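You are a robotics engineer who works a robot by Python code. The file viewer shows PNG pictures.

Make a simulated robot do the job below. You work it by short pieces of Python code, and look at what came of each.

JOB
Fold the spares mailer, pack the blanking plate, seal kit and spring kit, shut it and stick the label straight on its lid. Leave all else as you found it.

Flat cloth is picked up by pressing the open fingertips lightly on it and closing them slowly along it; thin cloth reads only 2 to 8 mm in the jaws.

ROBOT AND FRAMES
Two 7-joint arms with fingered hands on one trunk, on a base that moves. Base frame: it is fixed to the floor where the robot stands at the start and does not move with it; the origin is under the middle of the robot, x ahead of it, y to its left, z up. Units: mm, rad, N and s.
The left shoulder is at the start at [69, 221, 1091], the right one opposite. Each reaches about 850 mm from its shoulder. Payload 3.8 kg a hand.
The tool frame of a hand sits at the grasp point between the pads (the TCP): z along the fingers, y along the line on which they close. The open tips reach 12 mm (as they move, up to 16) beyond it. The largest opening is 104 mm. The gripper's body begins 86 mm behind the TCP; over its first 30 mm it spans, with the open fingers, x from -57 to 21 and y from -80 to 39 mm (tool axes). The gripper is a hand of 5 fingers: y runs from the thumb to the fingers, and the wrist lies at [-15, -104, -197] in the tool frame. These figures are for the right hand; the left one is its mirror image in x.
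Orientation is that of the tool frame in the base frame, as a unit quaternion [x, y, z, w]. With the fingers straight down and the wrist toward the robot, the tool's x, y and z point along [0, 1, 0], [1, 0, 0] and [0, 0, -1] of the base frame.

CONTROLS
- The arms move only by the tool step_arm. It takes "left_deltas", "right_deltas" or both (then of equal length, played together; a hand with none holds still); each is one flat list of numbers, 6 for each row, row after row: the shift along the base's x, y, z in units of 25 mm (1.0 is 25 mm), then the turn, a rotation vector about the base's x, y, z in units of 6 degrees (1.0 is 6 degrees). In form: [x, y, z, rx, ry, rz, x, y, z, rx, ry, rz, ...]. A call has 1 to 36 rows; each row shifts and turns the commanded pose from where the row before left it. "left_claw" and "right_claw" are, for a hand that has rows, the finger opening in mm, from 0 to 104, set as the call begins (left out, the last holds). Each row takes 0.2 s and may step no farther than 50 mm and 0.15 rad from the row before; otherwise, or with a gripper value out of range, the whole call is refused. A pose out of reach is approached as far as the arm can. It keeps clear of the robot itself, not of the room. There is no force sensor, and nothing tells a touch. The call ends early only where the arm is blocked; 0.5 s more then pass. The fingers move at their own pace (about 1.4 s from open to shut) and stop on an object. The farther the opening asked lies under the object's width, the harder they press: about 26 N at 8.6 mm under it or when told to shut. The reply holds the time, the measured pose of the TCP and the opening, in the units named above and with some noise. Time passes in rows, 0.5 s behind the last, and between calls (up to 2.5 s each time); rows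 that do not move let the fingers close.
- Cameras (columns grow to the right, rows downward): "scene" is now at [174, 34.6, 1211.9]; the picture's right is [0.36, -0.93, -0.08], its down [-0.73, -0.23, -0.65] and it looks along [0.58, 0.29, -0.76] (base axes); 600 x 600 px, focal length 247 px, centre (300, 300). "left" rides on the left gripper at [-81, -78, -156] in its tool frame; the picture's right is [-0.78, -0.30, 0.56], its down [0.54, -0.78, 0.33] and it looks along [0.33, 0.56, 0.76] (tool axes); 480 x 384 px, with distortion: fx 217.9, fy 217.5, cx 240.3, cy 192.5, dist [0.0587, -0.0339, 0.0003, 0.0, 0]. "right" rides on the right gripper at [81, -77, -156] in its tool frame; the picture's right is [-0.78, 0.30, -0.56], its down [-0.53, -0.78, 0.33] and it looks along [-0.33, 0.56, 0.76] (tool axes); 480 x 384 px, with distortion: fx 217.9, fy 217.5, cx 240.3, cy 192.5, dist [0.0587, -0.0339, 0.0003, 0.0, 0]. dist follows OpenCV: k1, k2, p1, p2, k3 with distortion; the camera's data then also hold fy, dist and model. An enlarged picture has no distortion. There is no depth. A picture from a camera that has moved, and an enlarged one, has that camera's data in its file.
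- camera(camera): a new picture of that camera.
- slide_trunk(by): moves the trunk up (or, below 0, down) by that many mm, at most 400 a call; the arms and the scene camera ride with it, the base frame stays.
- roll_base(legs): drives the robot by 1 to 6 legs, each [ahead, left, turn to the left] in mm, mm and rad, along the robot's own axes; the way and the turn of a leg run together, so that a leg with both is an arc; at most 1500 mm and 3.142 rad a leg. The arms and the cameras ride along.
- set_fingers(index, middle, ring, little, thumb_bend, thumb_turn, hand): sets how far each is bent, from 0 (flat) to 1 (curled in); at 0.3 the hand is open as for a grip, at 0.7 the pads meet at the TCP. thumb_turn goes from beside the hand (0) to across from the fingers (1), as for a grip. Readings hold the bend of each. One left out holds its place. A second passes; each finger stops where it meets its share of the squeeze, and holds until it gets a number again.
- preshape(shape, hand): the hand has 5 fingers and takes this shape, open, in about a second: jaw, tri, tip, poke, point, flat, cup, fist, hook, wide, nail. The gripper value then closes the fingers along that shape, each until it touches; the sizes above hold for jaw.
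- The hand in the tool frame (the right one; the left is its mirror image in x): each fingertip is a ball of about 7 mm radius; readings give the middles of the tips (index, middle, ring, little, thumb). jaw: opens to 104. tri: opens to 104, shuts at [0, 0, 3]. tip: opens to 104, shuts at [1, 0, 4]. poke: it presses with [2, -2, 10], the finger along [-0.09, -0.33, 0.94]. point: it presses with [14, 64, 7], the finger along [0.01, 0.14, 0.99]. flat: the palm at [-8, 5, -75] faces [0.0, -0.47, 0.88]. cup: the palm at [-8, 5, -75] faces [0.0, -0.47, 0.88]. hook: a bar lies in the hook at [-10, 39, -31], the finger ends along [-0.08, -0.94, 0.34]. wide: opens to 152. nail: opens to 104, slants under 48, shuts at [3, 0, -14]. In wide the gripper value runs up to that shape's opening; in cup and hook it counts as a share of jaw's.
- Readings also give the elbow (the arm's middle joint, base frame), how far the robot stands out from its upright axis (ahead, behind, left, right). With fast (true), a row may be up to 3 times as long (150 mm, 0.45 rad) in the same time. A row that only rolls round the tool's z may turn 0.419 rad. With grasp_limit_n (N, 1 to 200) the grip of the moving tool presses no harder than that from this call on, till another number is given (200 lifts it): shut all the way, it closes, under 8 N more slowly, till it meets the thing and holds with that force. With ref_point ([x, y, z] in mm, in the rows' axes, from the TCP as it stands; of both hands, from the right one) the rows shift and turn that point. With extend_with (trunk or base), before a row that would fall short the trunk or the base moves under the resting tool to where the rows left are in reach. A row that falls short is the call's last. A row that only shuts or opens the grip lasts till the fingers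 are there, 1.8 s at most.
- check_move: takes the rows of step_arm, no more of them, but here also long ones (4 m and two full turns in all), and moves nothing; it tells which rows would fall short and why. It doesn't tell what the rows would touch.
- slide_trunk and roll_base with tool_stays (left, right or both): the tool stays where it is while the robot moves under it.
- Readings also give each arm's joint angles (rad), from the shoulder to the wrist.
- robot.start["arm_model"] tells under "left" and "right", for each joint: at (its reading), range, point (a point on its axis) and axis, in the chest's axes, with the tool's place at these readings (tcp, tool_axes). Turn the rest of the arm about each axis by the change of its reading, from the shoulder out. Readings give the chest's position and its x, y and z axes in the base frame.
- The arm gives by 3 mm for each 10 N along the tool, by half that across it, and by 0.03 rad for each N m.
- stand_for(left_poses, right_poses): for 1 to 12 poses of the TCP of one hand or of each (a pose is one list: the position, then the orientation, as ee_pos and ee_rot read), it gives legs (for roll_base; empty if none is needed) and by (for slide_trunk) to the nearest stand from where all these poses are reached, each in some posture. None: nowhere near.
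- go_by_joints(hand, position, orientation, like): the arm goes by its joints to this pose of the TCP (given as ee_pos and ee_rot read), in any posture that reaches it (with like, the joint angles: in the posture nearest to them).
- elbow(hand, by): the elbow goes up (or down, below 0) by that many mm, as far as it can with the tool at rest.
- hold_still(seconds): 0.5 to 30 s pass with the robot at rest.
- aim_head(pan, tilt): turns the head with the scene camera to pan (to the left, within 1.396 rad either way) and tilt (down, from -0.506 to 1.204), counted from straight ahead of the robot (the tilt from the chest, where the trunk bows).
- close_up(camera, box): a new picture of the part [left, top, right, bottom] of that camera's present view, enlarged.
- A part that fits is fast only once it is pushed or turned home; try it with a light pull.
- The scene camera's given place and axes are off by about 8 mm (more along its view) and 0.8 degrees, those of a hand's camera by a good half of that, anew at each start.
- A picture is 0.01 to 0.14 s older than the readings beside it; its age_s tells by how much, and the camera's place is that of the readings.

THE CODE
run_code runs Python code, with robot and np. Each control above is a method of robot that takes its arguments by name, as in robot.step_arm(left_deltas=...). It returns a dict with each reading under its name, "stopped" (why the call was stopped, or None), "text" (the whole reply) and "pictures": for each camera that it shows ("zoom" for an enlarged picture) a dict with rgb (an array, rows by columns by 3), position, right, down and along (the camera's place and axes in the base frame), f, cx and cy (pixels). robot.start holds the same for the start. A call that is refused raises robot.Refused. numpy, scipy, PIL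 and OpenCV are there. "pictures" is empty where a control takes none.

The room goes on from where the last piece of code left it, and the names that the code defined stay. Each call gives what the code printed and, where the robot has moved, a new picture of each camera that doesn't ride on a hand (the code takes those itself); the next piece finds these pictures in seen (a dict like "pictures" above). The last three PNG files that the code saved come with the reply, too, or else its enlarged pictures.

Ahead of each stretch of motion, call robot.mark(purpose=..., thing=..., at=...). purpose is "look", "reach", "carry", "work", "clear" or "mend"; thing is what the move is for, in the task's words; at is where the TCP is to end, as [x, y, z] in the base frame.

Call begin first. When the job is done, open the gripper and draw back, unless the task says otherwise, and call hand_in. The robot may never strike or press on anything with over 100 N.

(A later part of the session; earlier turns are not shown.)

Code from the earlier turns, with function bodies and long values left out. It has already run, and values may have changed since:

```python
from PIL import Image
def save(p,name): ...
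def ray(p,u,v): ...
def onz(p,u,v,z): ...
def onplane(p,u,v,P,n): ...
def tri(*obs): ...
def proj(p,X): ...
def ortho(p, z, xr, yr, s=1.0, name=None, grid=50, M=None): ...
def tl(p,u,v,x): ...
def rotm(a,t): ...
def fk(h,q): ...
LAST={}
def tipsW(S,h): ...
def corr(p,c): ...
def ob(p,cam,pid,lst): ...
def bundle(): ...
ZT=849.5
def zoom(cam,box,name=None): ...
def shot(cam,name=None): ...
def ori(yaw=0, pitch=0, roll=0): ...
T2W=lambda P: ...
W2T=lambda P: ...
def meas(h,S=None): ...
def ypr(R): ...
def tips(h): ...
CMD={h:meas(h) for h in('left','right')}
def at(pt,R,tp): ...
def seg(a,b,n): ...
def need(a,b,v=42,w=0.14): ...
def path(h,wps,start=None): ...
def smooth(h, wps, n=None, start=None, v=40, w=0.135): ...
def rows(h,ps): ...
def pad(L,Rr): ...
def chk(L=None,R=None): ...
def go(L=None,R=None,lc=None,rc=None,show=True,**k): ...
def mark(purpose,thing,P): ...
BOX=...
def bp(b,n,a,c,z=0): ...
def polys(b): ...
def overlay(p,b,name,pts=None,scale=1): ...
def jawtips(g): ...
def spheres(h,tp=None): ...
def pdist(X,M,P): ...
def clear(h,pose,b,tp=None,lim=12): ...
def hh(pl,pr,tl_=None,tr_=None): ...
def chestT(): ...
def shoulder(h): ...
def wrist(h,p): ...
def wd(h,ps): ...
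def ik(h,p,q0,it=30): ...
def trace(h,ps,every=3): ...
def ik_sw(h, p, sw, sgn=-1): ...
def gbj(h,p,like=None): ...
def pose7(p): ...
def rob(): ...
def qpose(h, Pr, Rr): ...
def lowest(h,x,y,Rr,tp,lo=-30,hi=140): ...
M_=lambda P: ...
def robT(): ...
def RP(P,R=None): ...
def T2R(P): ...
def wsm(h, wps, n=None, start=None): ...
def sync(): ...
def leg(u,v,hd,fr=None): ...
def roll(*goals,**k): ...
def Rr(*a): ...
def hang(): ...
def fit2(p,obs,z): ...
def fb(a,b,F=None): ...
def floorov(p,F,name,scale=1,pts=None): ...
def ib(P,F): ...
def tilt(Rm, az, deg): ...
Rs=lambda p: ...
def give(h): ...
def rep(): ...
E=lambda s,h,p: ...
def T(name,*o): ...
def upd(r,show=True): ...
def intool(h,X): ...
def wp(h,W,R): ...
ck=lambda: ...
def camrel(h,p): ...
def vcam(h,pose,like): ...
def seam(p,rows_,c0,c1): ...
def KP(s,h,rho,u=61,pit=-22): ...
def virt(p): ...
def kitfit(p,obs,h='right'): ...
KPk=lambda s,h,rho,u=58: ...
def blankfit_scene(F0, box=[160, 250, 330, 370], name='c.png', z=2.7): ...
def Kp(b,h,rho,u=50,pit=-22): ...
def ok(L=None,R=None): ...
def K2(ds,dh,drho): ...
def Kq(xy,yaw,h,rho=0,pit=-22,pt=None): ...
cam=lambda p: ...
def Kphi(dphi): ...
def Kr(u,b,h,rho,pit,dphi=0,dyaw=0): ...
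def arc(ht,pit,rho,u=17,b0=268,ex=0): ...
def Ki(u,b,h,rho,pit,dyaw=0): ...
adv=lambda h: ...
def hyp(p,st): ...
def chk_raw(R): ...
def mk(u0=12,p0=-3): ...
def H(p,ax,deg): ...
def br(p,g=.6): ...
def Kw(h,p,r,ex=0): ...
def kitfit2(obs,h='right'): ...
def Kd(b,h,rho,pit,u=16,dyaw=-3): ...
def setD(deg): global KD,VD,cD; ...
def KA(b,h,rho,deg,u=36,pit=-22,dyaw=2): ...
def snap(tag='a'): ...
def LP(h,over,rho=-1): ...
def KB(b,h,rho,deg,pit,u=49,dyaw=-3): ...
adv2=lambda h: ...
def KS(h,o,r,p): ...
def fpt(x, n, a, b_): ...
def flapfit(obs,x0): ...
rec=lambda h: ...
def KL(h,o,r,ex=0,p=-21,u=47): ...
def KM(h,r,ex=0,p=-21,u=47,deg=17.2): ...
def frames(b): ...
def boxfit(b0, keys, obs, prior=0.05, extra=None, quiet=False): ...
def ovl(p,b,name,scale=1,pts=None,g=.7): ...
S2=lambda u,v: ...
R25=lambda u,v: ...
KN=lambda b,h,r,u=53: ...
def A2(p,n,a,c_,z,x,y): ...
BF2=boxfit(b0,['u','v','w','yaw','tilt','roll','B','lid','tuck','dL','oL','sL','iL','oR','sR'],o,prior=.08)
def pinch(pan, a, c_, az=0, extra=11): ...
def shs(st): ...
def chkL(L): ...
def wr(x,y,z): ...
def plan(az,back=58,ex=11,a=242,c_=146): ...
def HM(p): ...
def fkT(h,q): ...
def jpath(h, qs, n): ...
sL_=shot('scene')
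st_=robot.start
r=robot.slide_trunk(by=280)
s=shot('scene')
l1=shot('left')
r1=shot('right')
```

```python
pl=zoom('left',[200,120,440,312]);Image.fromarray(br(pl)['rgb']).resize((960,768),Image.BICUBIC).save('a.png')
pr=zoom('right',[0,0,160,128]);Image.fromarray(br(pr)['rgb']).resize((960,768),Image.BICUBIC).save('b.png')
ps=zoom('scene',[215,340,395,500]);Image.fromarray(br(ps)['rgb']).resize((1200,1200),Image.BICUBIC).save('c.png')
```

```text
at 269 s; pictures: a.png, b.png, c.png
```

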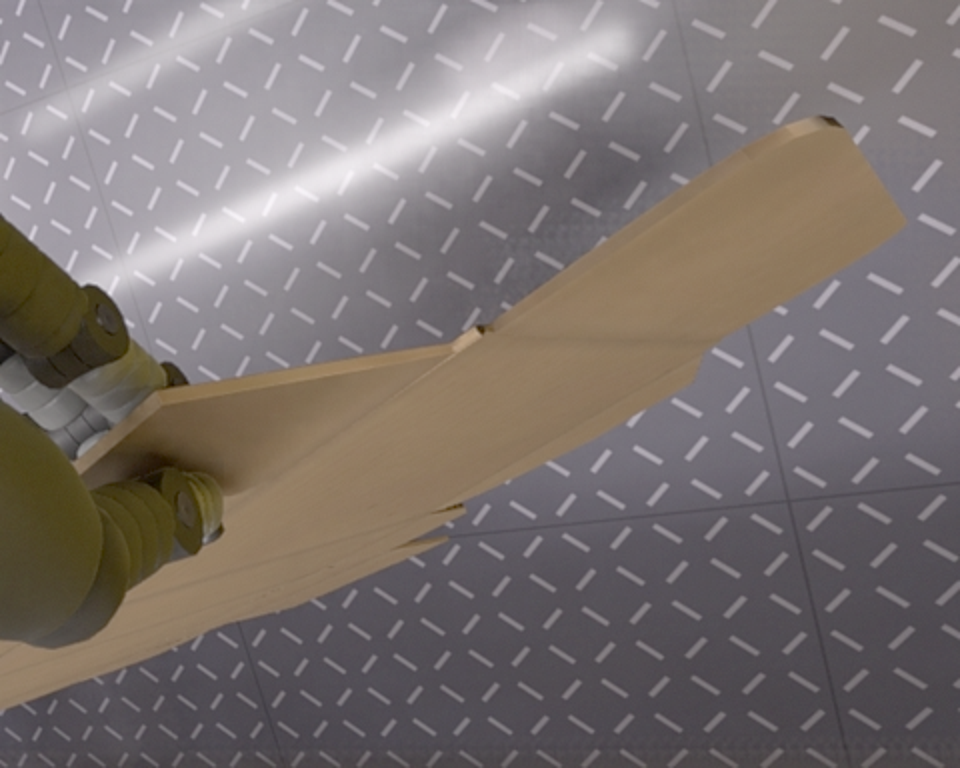

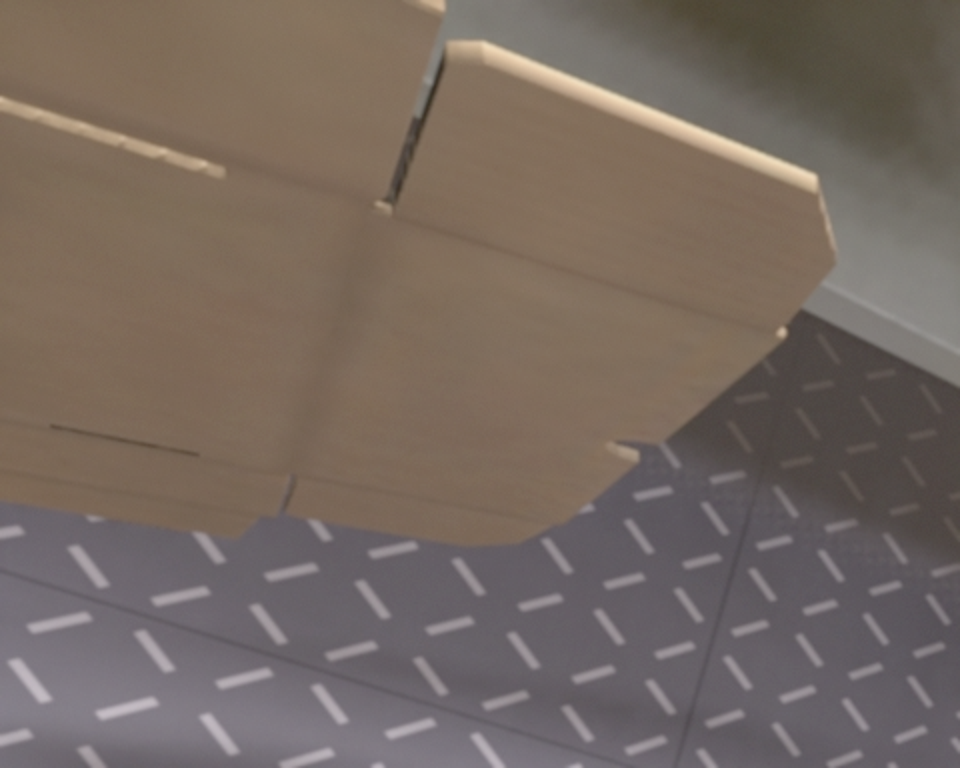

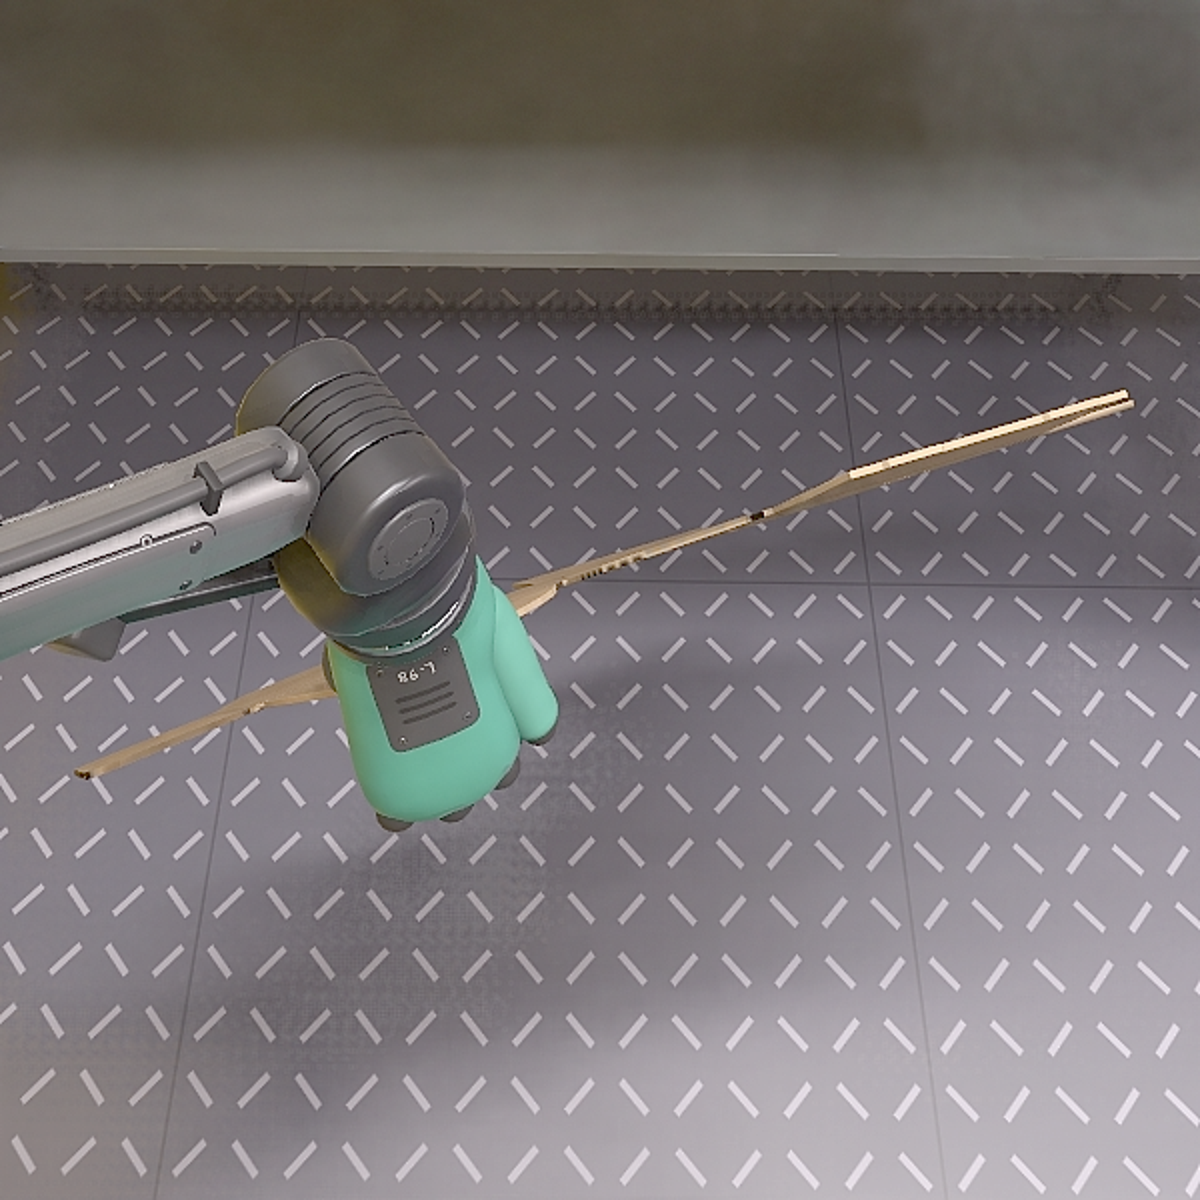

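```python
o=[];z=1.3
A2(pl,'dL',268,173.5,z,160,403);A2(pl,'lid',299,107.5,z,483,333);A2(pl,'tuck',368,83,z,845,130);A2(pl,'tuck',368,-83,z,905,220);A2(pl,'dR',268,-173.5,z,694,379);A2(pl,'eBR',133,-186.5,z,465,514);A2(pl,'iR',70,-274,z,447,541);A2(pl,'dL',216,173.5,z,80,472)
z=-1.3
A2(pr,'eFL',-133,186.5,z,818,190);A2(pr,'eFL',-145.5,162,z,836,262);A2(pr,'eFL',-83,186.5,z,482,58);A2(pr,'base',-77,119,z,385,211);A2(pr,'F',-151,115.5,z,786,336);A2(pr,'base',-77,-119,z,294,476);A2(pr,'iR',-70,-274,z,238,540);A2(pr,'eFR',-133,-186.5,z,516,544)
A2(ps,'iL',70,274,0,849,474);A2(ps,'iL',-70,274,0,1126,394);A2(ps,'tuck',366,90,0,80,774);A2(ps,'lid',299,107.5,0,255,708)
b0=dict(BF2);b0.update(u=-230,v=90,w=-370,roll=66,oL=0,sL=0,iL=0,oR=0,sR=0,iR=0,dL=-5,B=0,tuck=0)
BH=boxfit(b0,['u','v','w','yaw','tilt','roll','B','lid','tuck','dL','oL','sL','iL','oR','sR','F'],o,prior=.05)
mL=meas('left');f=frames(BH)
print('TCP on flap',(np.linalg.inv(f['dL'])@np.r_[mL[0],1])[:3].round(1))
for n in('dL','lid','base'): print(n,'axes in tool\n',(mL[1].T@f[n][:3,:3]).round(2))
P_=np.concatenate(list(polys(BH).values()));print('range',P_.min(0).round(),P_.max(0).round())
ovl(pl,BH,'a.png',2);ovl(pr,BH,'b.png',2)
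```

```text
{'u': -189.5, 'v': 110.6, 'w': -385.8, 'yaw': 112.3, 'tilt': -8.7, 'roll': 64.7, 'B': -6.2, 'lid': 3.7, 'tuck': -1.4, 'dL': -3.8, 'oL': -9.4, 'sL': 10.8, 'iL': 11.4, 'oR': -17.4, 'sR': 36.9, 'F': -0.0}
res [ 1.1  0.7  1.4  4.7  1.8  3.9  1.2 46.   1.5  0.9  1.3  3.   0.3  1.7  5.  21.2  1.   1.4  7.   2.1]
TCP on flap [237.  145.    0.5]
dL axes in tool
 [[-1.   0.3  0. ]
 [-0.1 -0.1 -1. ]
 [-0.3 -1.   0.1]]
lid axes in tool
 [[-1.   0.3  0. ]
 [-0.1 -0.2 -1. ]
 [-0.3 -0.9  0.2]]
base axes in tool
 [[-1.   0.3  0.1]
 [-0.1 -0.2 -1. ]
 [-0.2 -0.9  0.2]]
range [-375.  -69. -644.] [ -69.  466. -143.]
at 269 s; pictures: a.png, b.png
```

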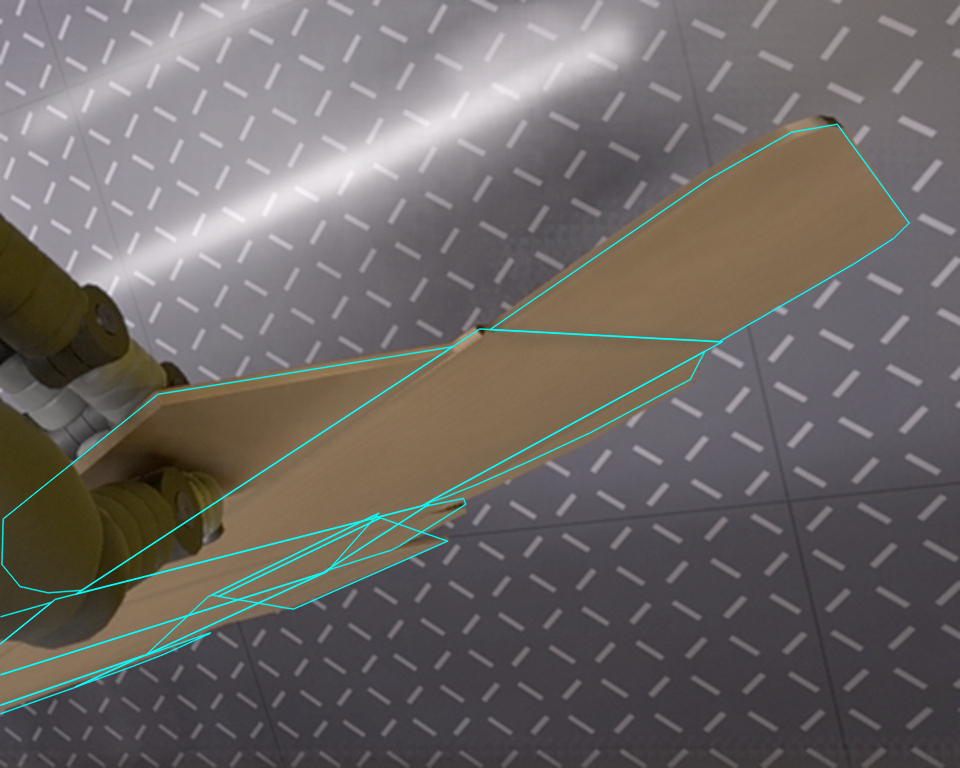

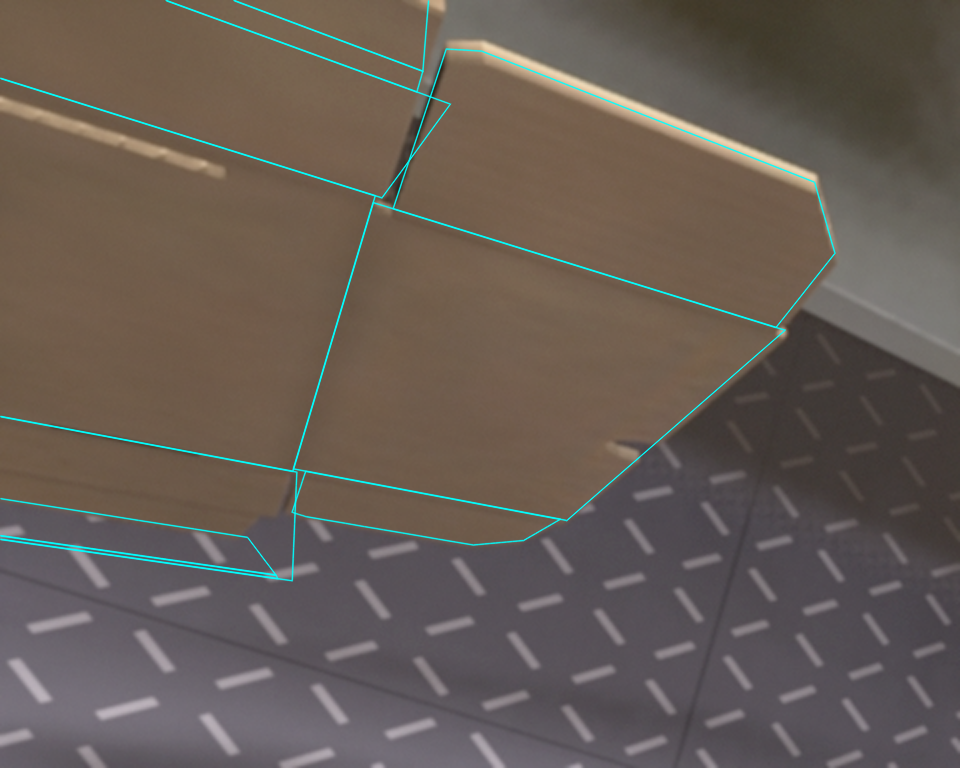

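```python
o2=[x for i,x in enumerate(o) if i not in(7,15)]
BH=boxfit(b0,['u','v','w','yaw','tilt','roll','B','lid','tuck','dL','oL','oR','F'],o2,prior=.15)
f=frames(BH);print((mL[1].T@f['dL'][:3,:3]).round(3),(mL[1].T@f['lid'][:3,:3]).round(3))
MH1=HM(mL)
def held(p,b=None):
    b=dict(b or BH);b['M']=HM(p)@np.linalg.inv(MH1);return b
def dense(b):
    return np.concatenate([np.concatenate([np.linspace(P_[i],P_[(i+1)%len(P_)],6) for i in range(len(P_))]) for P_ in polys(b).values()])
def tabclear(X):
    du=np.maximum(-113-X[:,0],0);dw=np.maximum(np.maximum(X[:,2],-75-X[:,2]),0);return np.hypot(du,dw).min().round()
o_,a_=robT();hd=np.degrees(a_)
P0=CMD['left'][0];print(T2R(P0))
wps=[(P0+[-25,0,-10],ori(-125,-15,5)),(P0+[-30,-30,-15],ori(-80,0,5)),(P0+[0,-90,-10],ori(-35,5,5)),(P0+[30,-130,0],ori(0,5,8))]
Lp=smooth('left',wps,n=28)
trace('left',Lp,3)
for p in Lp[::3]+[Lp[-1]]:
    X=dense(held(p));XR=np.array([T2R(x) for x in X]);print(p[0].round(),X.min(0).round(),X.max(0).round(),'table',tabclear(X),'robot x min',XR[:,0].min().round())
ok(Lp)
```

```text
{'u': -190.6, 'v': 110.4, 'w': -386.1, 'yaw': 112.6, 'tilt': -8.7, 'roll': 64.9, 'B': -1.1, 'lid': -3.2, 'tuck': 0.9, 'dL': -4.7, 'oL': 1.6, 'oR': 2.6, 'F': -0.4}
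res [0.6 0.4 1.  4.1 1.1 3.1 4.  1.4 0.7 0.6 2.9 1.  2.4 3.4 2.1 3.2 6.7 2.2]
[[-1.   0.3 -0. ]
 [-0.  -0.1 -1. ]
 [-0.3 -1.   0.1]] [[-1.   0.3 -0. ]
 [-0.  -0.2 -1. ]
 [-0.3 -0.9  0.2]]
[446.8 118.1 611.8]
0 [  68.   43. -124.  120.   91. -106. -191.] err0.000 elbow [-568.  498.  134.] wd [545.]
3 [  65.   41. -114.  113.  105. -108. -180.] err0.000 elbow [-573.  495.  129.] wd [555.]
6 [  62.   40. -104.  106.  118. -106. -170.] err0.000 elbow [-579.  494.  125.] wd [565.]
9 [  53.   43.  -95.  112.  121.  -93. -151.] err0.000 elbow [-599.  506.  116.] wd [557.]
12 [  43.   44.  -88.  118.  120.  -77. -129.] err0.000 elbow [-621.  512.  107.] wd [549.]
15 [ 34.  43. -83. 125. 102. -60. -92.] err0.000 elbow [-644.  512.   97.] wd [537.]
18 [ 23.  30. -70. 128.  54. -53. -44.] err0.000 elbow [-671.  480.   79.] wd [532.]
21 [ 12.   4. -46. 125.   3. -53.  -9.] err0.000 elbow [-704.  413.   66.] wd [537.]
24 [ 10. -27. -23. 115. -60. -54.  29.] err0.000 elbow [-715.  330.   79.] wd [553.]
27 [  24.  -39.  -23.   92. -109.  -71.   93.] err0.000 elbow [-681.  295.   97.] wd [583.]
[-346.  282. -240.] [-393.  -55. -661.] [ -78.  461. -139.] table 142.0 robot x min 384.0
[-359.  282. -245.] [-443.   -1. -692.] [ -84.  434. -142.] table 99.0 robot x min 334.0
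[-366.  281. -248.] [-499.   72. -714.] [ -50.  388. -151.] table 95.0 robot x min 279.0
[-369.  274. -251.] [-529.  159. -713.] [  -6.  317. -150.] table 87.0 robot x min 256.0
[-370.  259. -252.] [-537.  208. -713.] [  10.  282. -155.] table 90.0 robot x min 255.0
[-368.  242. -252.] [-518.  153. -711.] [  -3.  357. -158.] table 97.0 robot x min 281.0
[-356.  217. -251.] [-467.   83. -705.] [ -34.  425. -156.] table 100.0 robot x min 335.0
[-341.  192. -248.] [-418.   26. -700.] [ -69.  485. -156.] table 115.0 robot x min 388.0
[-326.  171. -244.] [-364.   -1. -691.] [-126.  525. -147.] table 158.0 robot x min 443.0
[-310.  152. -238.] [-341.   -9. -678.] [-191.  532. -136.] table 226.0 robot x min 442.0
[-310.  152. -238.] [-341.   -9. -678.] [-191.  532. -136.] table 226.0 robot x min 442.0
check 28 rows: every row is in reach
left fingertips at the last pose, as now bent (base frame): [[327.0, 2.0, 607.0], [322.0, 19.0, 609.0], [317.0, 32.0, 615.0], [312.0, 45.0, 630.0], [315.0, 4.0, 607.0]]
at 269 s; pictures: scene
```

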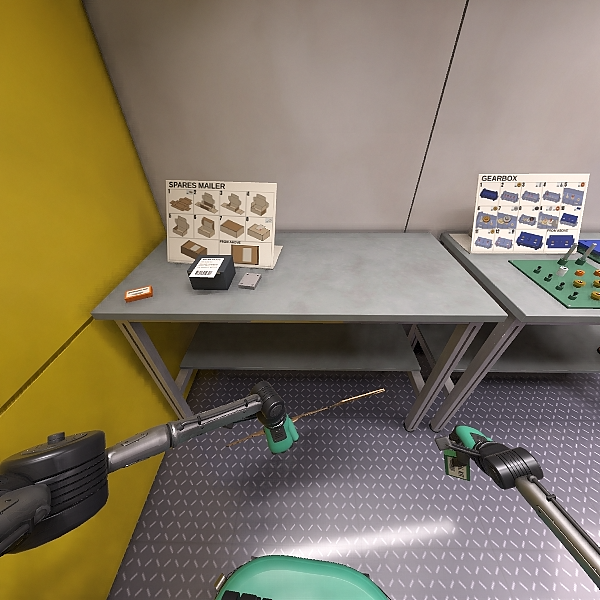

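```python
def trace2(h,ps,q=None,every=3,dz=0,st=None):
    q=LAST[h+'_joint angles'] if q is None else q
    for i,p in enumerate(ps):
        pp=(p[0]-[0,0,dz],p[1]);pp=hyp(pp,st) if st else pp
        q,e,el=ik(h,pp,q)
        if every and(i%every==0 or i==len(ps)-1): print(i,np.round(q*100),'e%.2f'%e,'elbowR',(T2R(el)+[0,0,dz]).round(),'wd',wd(h,[pp]))
    return q
wps=[(P0+[-25,5,-5],ori(-125,-15,5)),(P0+[-30,10,-5],ori(-80,0,5)),(P0+[0,20,20],ori(-42,2,5)),(P0+[40,30,120],ori(-12,2,5))]
Lp=smooth('left',wps,n=28)
q=trace2('left',Lp,every=4)
for p in Lp[::3]+[Lp[-1]]:
    X=dense(held(p));XR=np.array([T2R(x) for x in X]);print(p[0].round(),X.min(0).round(),X.max(0).round(),'table',tabclear(X),'robot x min',XR[:,0].min().round())
p1=(Lp[-1][0]+[0,0,160],Lp[-1][1])
L2=smooth('left',[(np.array([-290,310,250]),ori(-8,8,5)),(np.array([-280,290,440]),ori(-8,20,5)),(np.array([-250,270,470]),ori(-8,40,5))],start=p1)
q2=trace2('left',L2,q,2,160)
for p in L2[::2]+[L2[-1]]:
    X=dense(held(p));print(p[0].round(),X.min(0).round(),X.max(0).round(),'table',tabclear(X))
```

```text
0 [  68.   43. -124.  121.   91. -106. -191.] e0.00 elbowR [201. 315. 984.] wd [545.]
4 [  64.   42. -112.  114.  109. -108. -178.] e0.00 elbowR [195. 314. 979.] wd [555.]
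8 [  57.   45. -100.  113.  121. -102. -161.] e0.00 elbowR [179. 324. 973.] wd [556.]
12 [  44.   51.  -88.  122.  125.  -84. -138.] e0.00 elbowR [148. 343. 966.] wd [543.]
16 [  31.   56.  -80.  132.  115.  -64. -104.] e0.00 elbowR [115. 355. 960.] wd [526.]
20 [ 19.  51. -65. 144.  69. -58. -44.] e0.00 elbowR [ 87. 346. 948.] wd [505.]
24 [  6.  34. -42. 160.  21. -76.   1.] e0.00 elbowR [ 58. 304. 927.] wd [476.]
27 [   7.   20.  -31.  175.   -5. -103.   24.] e0.00 elbowR [ 61. 268. 919.] wd [443.]
[-345.  282. -239.] [-391.  -55. -659.] [ -77.  462. -138.] table 144.0 robot x min 385.0
[-358.  285. -241.] [-439.   -4. -686.] [ -83.  441. -138.] table 98.0 robot x min 339.0
[-365.  287. -243.] [-492.   62. -709.] [ -61.  404. -146.] table 94.0 robot x min 285.0
[-368.  288. -243.] [-523.  149. -705.] [ -15.  348. -142.] table 81.0 robot x min 259.0
[-370.  290. -243.] [-537.  221. -704.] [   8.  300. -143.] table 79.0 robot x min 250.0
[-370.  292. -243.] [-531.  225. -703.] [   5.  368. -149.] table 86.0 robot x min 261.0
[-360.  296. -236.] [-495.  185. -695.] [ -15.  459. -142.] table 83.0 robot x min 301.0
[-343.  301. -221.] [-440.  155. -679.] [ -52.  551. -128.] table 76.0 robot x min 354.0
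[-324.  306. -186.] [-389.  138. -644.] [-94. 627. -93.] table 77.0 robot x min 407.0
[-300.  312. -118.] [-327.  137. -576.] [-147.  677.  -25.] table 114.0 robot x min 468.0
[-300.  312. -118.] [-327.  137. -576.] [-147.  677.  -25.] table 114.0 robot x min 468.0
0 [   8.   20.  -30.  186.   -5. -113.   24.] e0.00 elbowR [  63.  269. 1079.] wd [419.]
2 [  13.   19.  -29.  203.   -5. -132.   24.] e0.00 elbowR [  78.  267. 1081.] wd [378.]
4 [  24.   17.  -28.  215.   -6. -152.   23.] e0.00 elbowR [ 110.  260. 1086.] wd [349.]
6 [  40.   14.  -27.  224.   -5. -169.   21.] e0.00 elbowR [ 153.  251. 1100.] wd [326.]
8 [  61.    9.  -28.  226.   -6. -184.   19.] e0.00 elbowR [ 207.  236. 1129.] wd [321.]
10 [  67.    8.  -31.  228.  -10. -179.   21.] e0.00 elbowR [ 222.  233. 1141.] wd [315.]
12 [  59.   12.  -38.  229.  -22. -147.   30.] e0.00 elbowR [ 202.  244. 1126.] wd [312.]
[-298.  312.   81.] [-323.  136. -375.] [-141.  678.  174.] table 66.0
[-295.  311.  158.] [-315.  135. -293.] [-130.  679.  250.] table 48.0
[-291.  310.  235.] [-307.  133. -211.] [-119.  680.  326.] table 19.0
[-287.  306.  320.] [-302.  127. -114.] [-84. 677. 408.] table 0.0
[-284.  297.  405.] [-305.  116.  -14.] [-45. 667. 488.] table 0.0
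[-276.  286.  451.] [-308.  101.   67.] [ 21. 655. 527.] table 67.0
[-250.  270.  470.] [-300.   80.  168.] [136. 638. 528.] table 168.0
[-250.  270.  470.] [-300.   80.  168.] [136. 638. 528.] table 168.0
at 269 s; pictures: none, as the robot has not moved
```

```python
FLAT=dict(BOX);FLAT['w']=0
def held(p,k=.3,piv=17,extra=0):
    # flat blank in the left pinch at (237,145); model z = outer face; it sags toward the vertical
    R=p[1];s=np.degrees(np.arcsin(R[2,1]))*k-extra
    Rb=np.array([[-1,0,0],[0,0,-1],[0,-1,0.]]);Rb=rotm([1,0,0],np.radians(s))@rotm([0,1,0],np.radians(-piv))@Rb
    M=np.eye(4);M[:3,:3]=R@Rb;M[:3,3]=p[0]+R@[0,-2,3]-M[:3,:3]@[237,145,0];b=dict(FLAT);b['M']=M;return b
bb=held(mL);print((mL[1].T@frames(bb)['lid'][:3,:3]).round(2));print([(bp(bb,*x)-bp(BH,*x)).round() for x in[('iR',-70,-274),('iL',-70,274),('tuck',368,83)]])
wps=[(P0+[-25,10,-5],ori(-125,-15,5)),(P0+[-30,30,-5],ori(-80,0,5)),(P0+[0,55,20],ori(-38,2,5)),(P0+[45,70,120],ori(0,2,5))]
Lp=smooth('left',wps,n=28)
q=trace2('left',Lp,every=7)
for p in Lp[::3]+[Lp[-1]]:
    X=dense(held(p));XR=np.array([T2R(x) for x in X]);print(p[0].round(),X.min(0).round(),X.max(0).round(),'table',tabclear(X),'robot x min',XR[:,0].min().round())
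p1=(Lp[-1][0]+[0,0,170],Lp[-1][1])
L2=smooth('left',[(np.array([-295,300,250]),ori(0,12,5)),(np.array([-295,230,430]),ori(0,24,5)),(np.array([-260,190,465]),ori(0,45,5))],start=p1)
q2=trace2('left',L2,q,2,170)
for p in L2[::2]+[L2[-1]]:
    X=dense(held(p));print(p[0].round(),X.min(0).round(),X.max(0).round(),'table',tabclear(X))
```

```text
[[-1.   0.3  0. ]
 [-0.1 -0.2 -1. ]
 [-0.3 -0.9  0.2]]
[array([ -5.,   9., -11.]), array([ 7.,  0., -9.]), array([-0.,  1.,  0.])]
0 [  68.   43. -124.  121.   91. -106. -191.] e0.00 elbowR [200. 316. 984.] wd [545.]
7 [  58.   46. -100.  113.  121. -103. -165.] e0.00 elbowR [180. 326. 975.] wd [556.]
14 [  32.   59.  -79.  130.  128.  -69. -120.] e0.00 elbowR [117. 363. 965.] wd [530.]
21 [  7.  48. -48. 152.  44. -62. -16.] e0.00 elbowR [ 59. 341. 941.] wd [490.]
27 [   5.   15.  -22.  176.  -18. -107.   36.] e0.00 elbowR [ 54. 255. 916.] wd [442.]
[-346.  283. -239.] [-393.  -47. -668.] [ -69.  467. -147.] table 143.0 robot x min 384.0
[-359.  287. -242.] [-443.   17. -691.] [ -64.  450. -148.] table 104.0 robot x min 335.0
[-366.  293. -243.] [-493.  100. -711.] [ -39.  418. -154.] table 100.0 robot x min 283.0
[-369.  299. -243.] [-526.  206. -711.] [  -1.  367. -150.] table 88.0 robot x min 254.0
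[-370.  307. -243.] [-542.  307. -716.] [   9.  331. -151.] table 88.0 robot x min 243.0
[-368.  317. -241.] [-534.  261. -717.] [ -11.  441. -152.] table 92.0 robot x min 256.0
[-355.  328. -231.] [-494.  223. -707.] [ -52.  555. -142.] table 88.0 robot x min 298.0
[-338.  338. -215.] [-437.  193. -692.] [-119.  646. -127.] table 89.0 robot x min 358.0
[-319.  345. -177.] [-369.  178. -653.] [-204.  706.  -88.] table 117.0 robot x min 427.0
[-295.  352. -118.] [-300.  176. -594.] [-286.  730.  -29.] table 185.0 robot x min 452.0
[-295.  352. -118.] [-300.  176. -594.] [-286.  730.  -29.] table 185.0 robot x min 452.0
0 [   4.   14.  -23.  187.  -19. -115.   36.] e0.00 elbowR [  53.  253. 1086.] wd [417.]
2 [   8.   11.  -26.  204.  -24. -130.   35.] e0.00 elbowR [  63.  244. 1086.] wd [375.]
4 [  17.    7.  -32.  216.  -30. -146.   33.] e0.00 elbowR [  89.  229. 1088.] wd [345.]
6 [  31.   -0.  -39.  223.  -38. -162.   30.] e0.00 elbowR [ 130.  208. 1099.] wd [326.]
8 [  50.   -9.  -47.  223.  -46. -175.   28.] e0.00 elbowR [ 178.  180. 1123.] wd [327.]
10 [  58.  -10.  -57.  222.  -56. -171.   34.] e0.00 elbowR [ 195.  174. 1135.] wd [331.]
12 [  58.   -4.  -67.  214.  -69. -145.   52.] e0.00 elbowR [ 195.  189. 1132.] wd [352.]
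[-295.  343.   91.] [-302.  168. -386.] [-275.  721.  179.] table 176.0
[-295.  325.  166.] [-306.  149. -309.] [-253.  703.  254.] table 160.0
[-295.  303.  241.] [-310.  128. -232.] [-231.  681.  328.] table 138.0
[-295.  277.  321.] [-316.  102. -147.] [-204.  655.  407.] table 103.0
[-295.  248.  399.] [-321.   72.  -63.] [-177.  626.  483.] table 64.0
[-291.  219.  443.] [-326.   43.   -4.] [-124.  597.  524.] table 11.0
[-260.  190.  465.] [-310.   14.   55.] [-15. 568. 537.] table 55.0
[-260.  190.  465.] [-310.   14.   55.] [-15. 568. 537.] table 55.0
at 269 s; pictures: none, as the robot has not moved
```

```python
wps=[(P0+[-25,10,-8],ori(-125,-15,5)),(P0+[-30,35,-10],ori(-80,0,5)),(P0+[0,70,20],ori(-38,2,5)),(P0+[45,100,130],ori(-3,2,3))]
Lp=smooth('left',wps,n=30)
q=trace2('left',Lp,every=10);print([tabclear(dense(held(p))) for p in Lp[::3]],dense(held(Lp[-1])).max(0))
ok(Lp)
mark('mend','spares mailer blank',Lp[-1][0])
go(Lp)
s=shot('scene');ovl(s,held(meas('left')),'a.png',2)
l1=shot('left');ovl(l1,held(meas('left')),'b.png',2)
```

```text
0 [  68.   43. -124.  120.   91. -106. -191.] e0.00 elbowR [201. 315. 984.] wd [545.]
10 [  51.   50.  -93.  116.  125.  -94. -155.] e0.00 elbowR [163. 338. 970.] wd [552.]
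20 [ 18.  61. -66. 143.  87. -53. -57.] e0.00 elbowR [ 83. 371. 961.] wd [507.]
29 [   3.   28.  -19.  181.    2. -105.   31.] e0.00 elbowR [ 50. 294. 924.] wd [431.]
[np.float64(145.0), np.float64(108.0), np.float64(107.0), np.float64(94.0), np.float64(91.0), np.float64(97.0), np.float64(95.0), np.float64(89.0), np.float64(92.0), np.float64(126.0)] [-272.3  756.5  -26. ]
check 30 rows: every row is in reach
left fingertips at the last pose, as now bent (base frame): [[266.0, 223.0, 737.0], [262.0, 241.0, 738.0], [258.0, 255.0, 743.0], [255.0, 269.0, 756.0], [254.0, 226.0, 738.0]]
t 276.6 stopped None
  left [-293.9  382.2 -108.1] [-3.4  2.   3.1] err [ 1.4  0.6 -0.4] grip 0.0 elbow [-721.  487.   76.] q [   3   26  -18  180    2 -105   28]
  right [-407.  -180.3 -219.4] [-20.   -4.9   0.2] err [1.  2.2 3. ] grip 9.3 elbow [-799. -178.  108.] q [ -6  59 -23 153  23 -77  61]
at 277 s; pictures: scene, a.png, b.png
```

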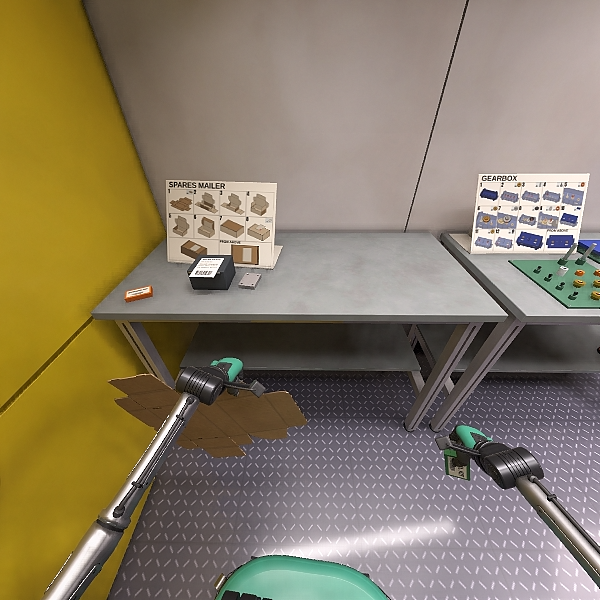

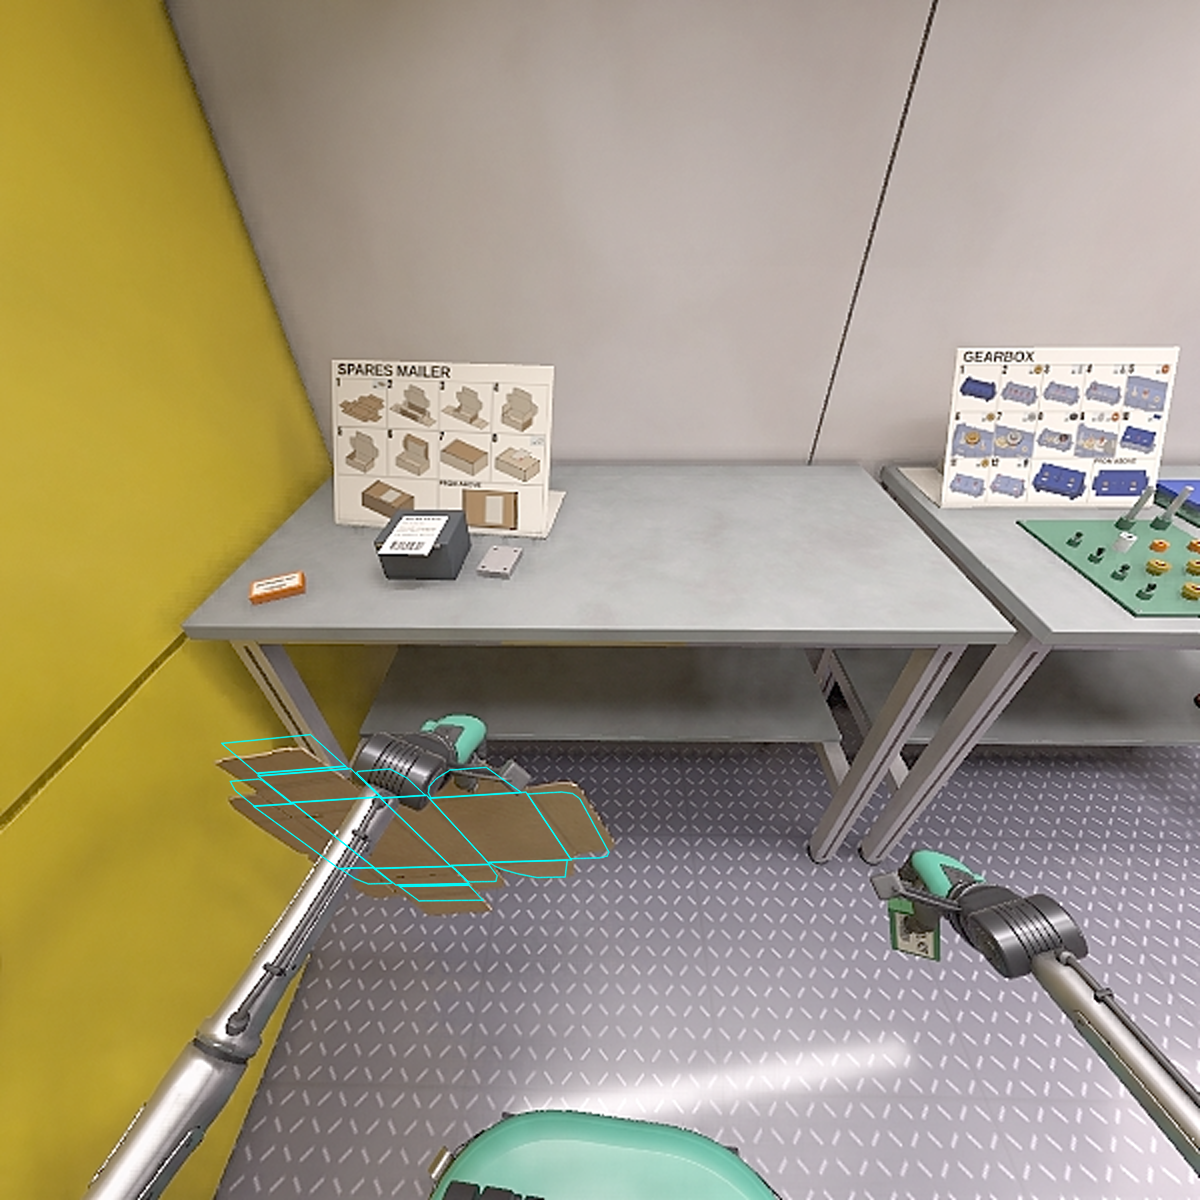

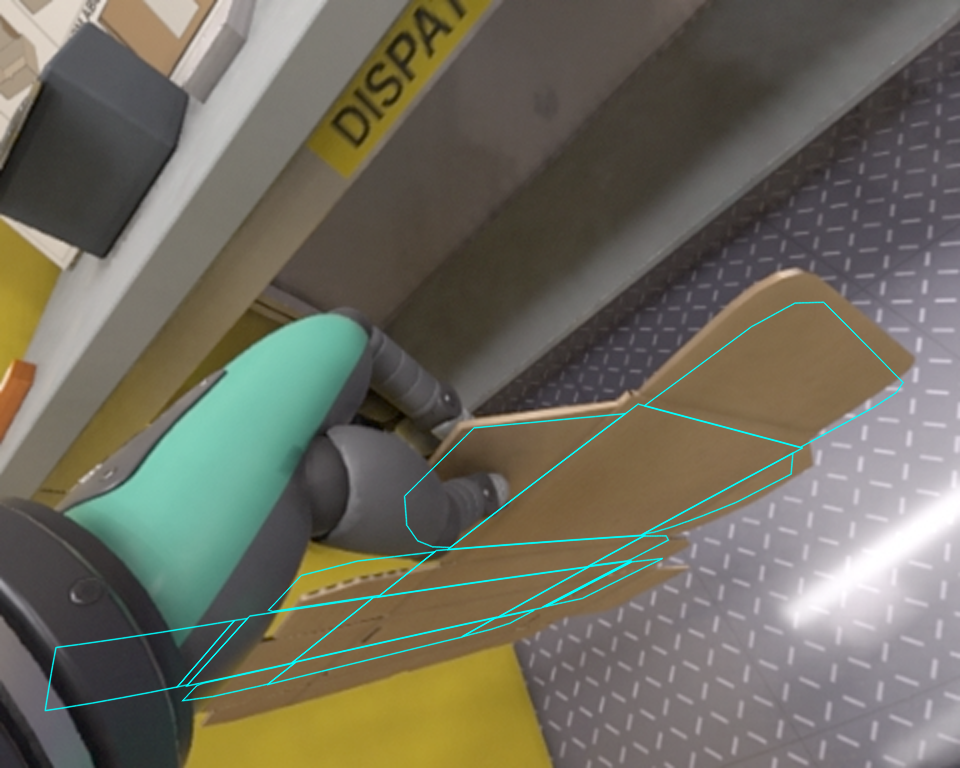

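```python
mark('mend','spares mailer blank',CMD['left'][0]+[0,0,165])
r=robot.slide_trunk(by=165);upd(r,False);sync();upd(r);print(LAST['stands out'],shoulder('left'),LAST['trunk travel left (down, up)'])
P1=CMD['left'][0]
L2=smooth('left',[(np.array([-305,385,250]),ori(0,12,0)),(np.array([-305,370,440]),ori(0,27,0)),(np.array([-255,340,480]),ori(0,52,0))])
q2=trace2('left',L2,None,2)
for p in L2[::2]+[L2[-1]]:
    X=dense(held(p,piv=20));print(p[0].round(),X.min(0).round(),X.max(0).round(),'table',tabclear(X))
s=shot('scene');ovl(s,held(meas('left'),piv=20),'a.png',2)
```

```text
t 279.1 stopped None
  left [-294.7  381.    55.5] [-3.4  1.8  2.8] err [0. 0. 0.] grip 0.0 elbow [-726.  471.  241.] q [   2   21  -16  170    2 -103   24]
  right [-408.2 -182.1  -55.5] [-19.8  -5.    0.1] err [0. 0. 0.] grip 9.3 elbow [-805. -142.  257.] q [ -8  44 -12 143  21 -79  43]
[525.0, 373.0, 353.0, 416.0] [-764.3  419.8  526.7] [-446.0, 11.0]
0 [  -0.   22.  -14.  183.    3. -111.   24.] e0.00 elbowR [  41.  280. 1091.] wd [425.]
2 [  -1.   24.  -10.  205.    4. -125.   26.] e0.00 elbowR [  40.  285. 1092.] wd [373.]
4 [   6.   24.   -7.  221.    5. -141.   27.] e0.00 elbowR [  58.  286. 1094.] wd [332.]
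6 [  20.   24.   -7.  233.    6. -156.   26.] e0.00 elbowR [  98.  286. 1104.] wd [300.]
8 [  38.   23.   -9.  239.    5. -169.   26.] e0.00 elbowR [ 146.  283. 1123.] wd [285.]
10 [  37.   24.  -14.  243.   -5. -152.   30.] e0.00 elbowR [ 143.  283. 1121.] wd [273.]
12 [  31.   23.  -21.  235.  -24. -113.   39.] e0.00 elbowR [ 126.  279. 1112.] wd [297.]
[-298.  383.   95.] [-306.  189. -400.] [-267.  752.  164.] table 162.0
[-303.  385.  174.] [-309.  187. -322.] [-252.  752.  239.] table 160.0
[-305.  385.  253.] [-316.  184. -243.] [-232.  750.  313.] table 143.0
[-305.  381.  343.] [-320.  180. -147.] [-194.  747.  402.] table 95.0
[-305.  373.  422.] [-325.  172.  -57.] [-157.  739.  480.] table 44.0
[-295.  361.  462.] [-322.  160.    9.] [-78. 726. 516.] table 9.0
[-255.  340.  480.] [-292.  139.   75.] [ 42. 705. 528.] table 75.0
[-255.  340.  480.] [-292.  139.   75.] [ 42. 705. 528.] table 75.0
at 279 s; pictures: scene, a.png
```

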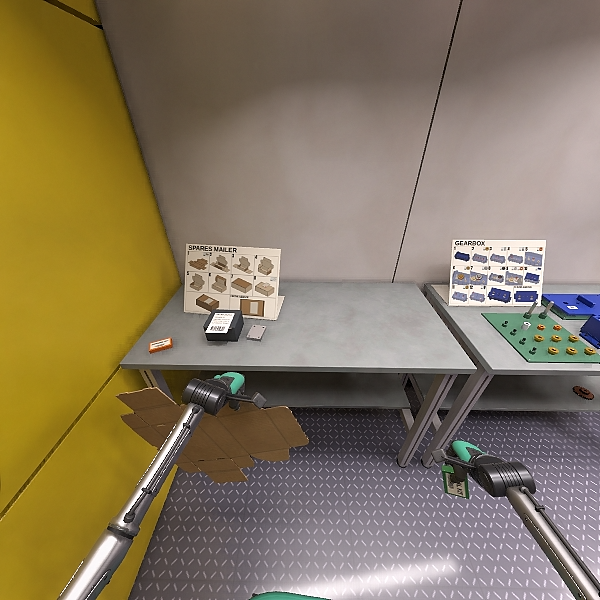

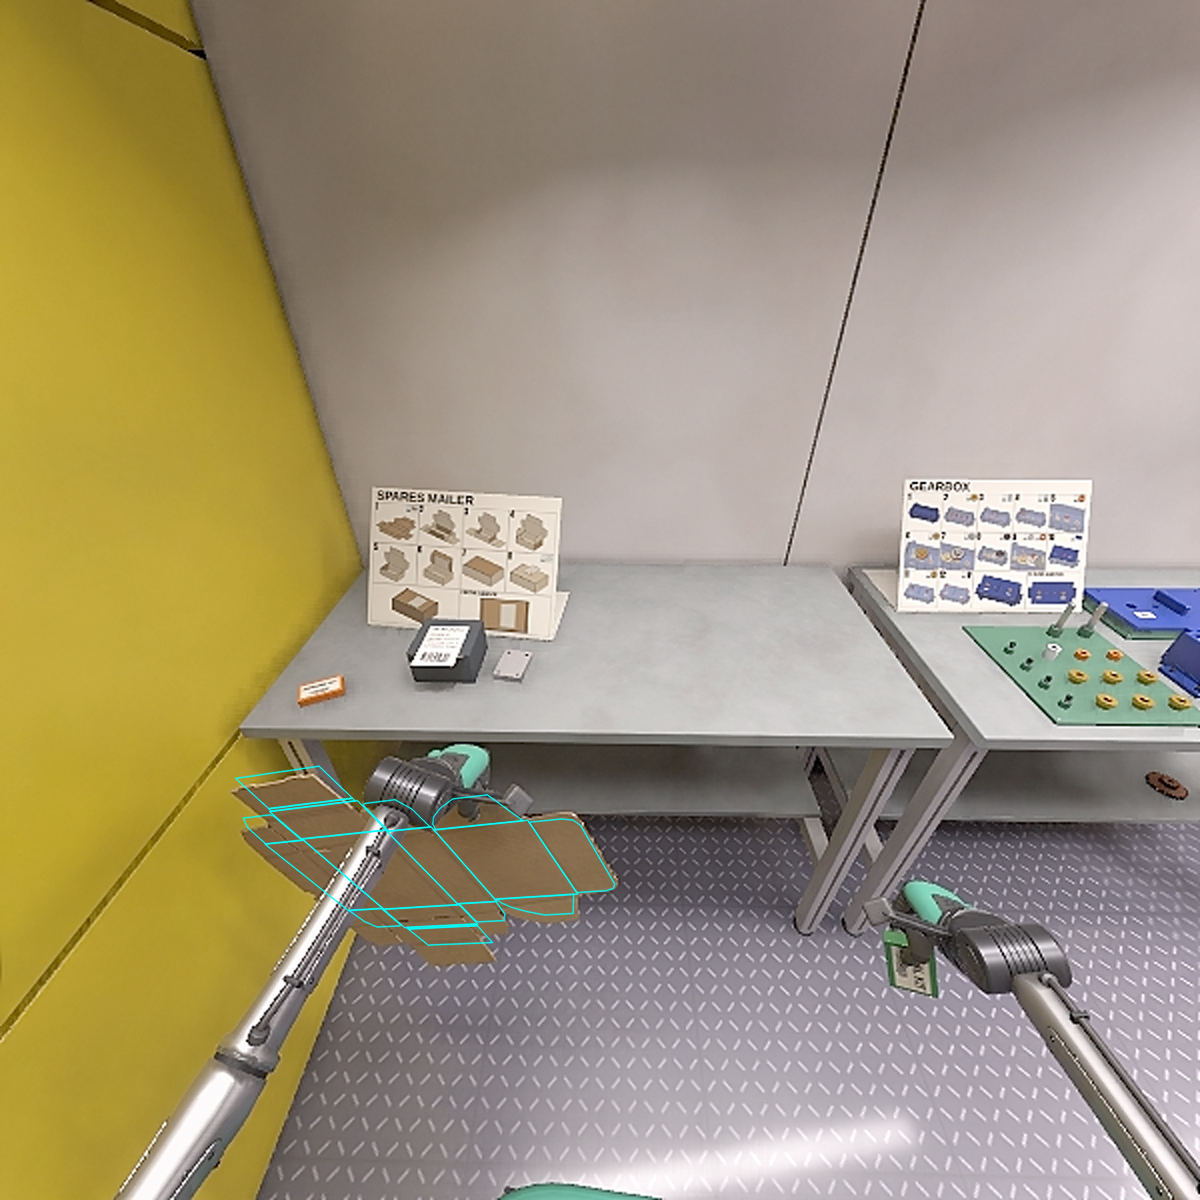

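```python
L2=smooth('left',[(np.array([-305,385,250]),ori(0,12,0)),(np.array([-305,370,460]),ori(0,27,0)),(np.array([-285,340,575]),ori(0,44,0))],n=18)
q2=trace2('left',L2,None,3)
for p in L2[::3]+[L2[-1]]:
    X=dense(held(p,piv=20,extra=-3));print(p[0].round(),X.min(0).round(),X.max(0).round(),'table',tabclear(X))
R2=smooth('right',[(RP([440,-340,1040]),ori(hd-5,0,0))],n=len(L2));trace2('right',R2,None,8)
ok(L2,R2)
mark('mend','spares mailer blank',L2[-1][0])
go(L2,R2)
s=shot('scene');ovl(s,held(meas('left'),piv=20),'a.png',2)
l1=shot('left');ovl(l1,held(meas('left'),piv=20),'b.png',2)
```

```text
0 [   0.   22.  -14.  180.    3. -109.   24.] e0.00 elbowR [  42.  279. 1091.] wd [433.]
3 [  -1.   24.  -10.  205.    4. -125.   25.] e0.00 elbowR [  40.  285. 1091.] wd [374.]
6 [   7.   24.   -7.  222.    5. -142.   26.] e0.00 elbowR [  61.  286. 1094.] wd [329.]
9 [  21.   24.   -7.  234.    6. -157.   26.] e0.00 elbowR [ 100.  286. 1104.] wd [299.]
12 [  42.   23.   -9.  239.    5. -172.   26.] e0.00 elbowR [ 156.  283. 1128.] wd [286.]
15 [  62.   21.  -15.  239.   -0. -173.   27.] e0.00 elbowR [ 202.  277. 1159.] wd [286.]
17 [  74.   19.  -21.  234.   -6. -166.   29.] e0.00 elbowR [ 227.  270. 1183.] wd [299.]
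[-297.  383.   85.] [-310.  189. -411.] [-282.  752.  154.] table 169.0
[-303.  385.  172.] [-307.  187. -326.] [-279.  752.  237.] table 173.0
[-305.  385.  260.] [-313.  184. -240.] [-255.  750.  320.] table 158.0
[-305.  381.  348.] [-317.  180. -147.] [-217.  746.  407.] table 115.0
[-305.  373.  435.] [-322.  172.  -51.] [-180.  738.  493.] table 67.0
[-298.  357.  520.] [-322.  156.   54.] [-111.  723.  576.] table 54.0
[-285.  340.  575.] [-314.  139.  130.] [-52. 705. 628.] table 130.0
0 [ -9.  46. -11. 148.  23. -82.  43.] e0.00 elbowR [  17. -350. 1112.] wd [498.]
8 [ -15.   58.   -4.  182.   35. -105.   40.] e0.00 elbowR [   6. -383. 1130.] wd [428.]
16 [ -10.   69.    5.  204.   51. -126.   37.] e0.00 elbowR [  20. -411. 1151.] wd [376.]
17 [  -9.   70.    6.  206.   53. -129.   36.] e0.00 elbowR [  23. -414. 1153.] wd [371.]
check 18 rows: every row is in reach
left fingertips at the last pose, as now bent (base frame): [[292.0, 189.0, 1425.0], [287.0, 204.0, 1425.0], [278.0, 220.0, 1428.0], [265.0, 230.0, 1438.0], [281.0, 191.0, 1418.0]]
right fingertips at the last pose, as now bent (base frame): [[367.0, -319.0, 1037.0], [370.0, -336.0, 1037.0], [371.0, -352.0, 1040.0], [372.0, -368.0, 1054.0], [342.0, -329.0, 1038.0]]
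t 283.4 stopped None
  left [-285.2  338.2  575.9] [ 0.3 44.1 -0.2] err [-0.2 -1.8  0.9] grip 0.0 elbow [-545.  458.  335.] q [  75   22  -22  233   -5 -166   32]
  right [-386.9 -175.   191.9] [-10.2  -0.2  -0.1] err [-0.3 -0.8  1.4] grip 9.4 elbow [-805. -208.  300.] q [  -8   70    7  206   52 -130   36]
at 283 s; pictures: scene, a.png, b.png
```

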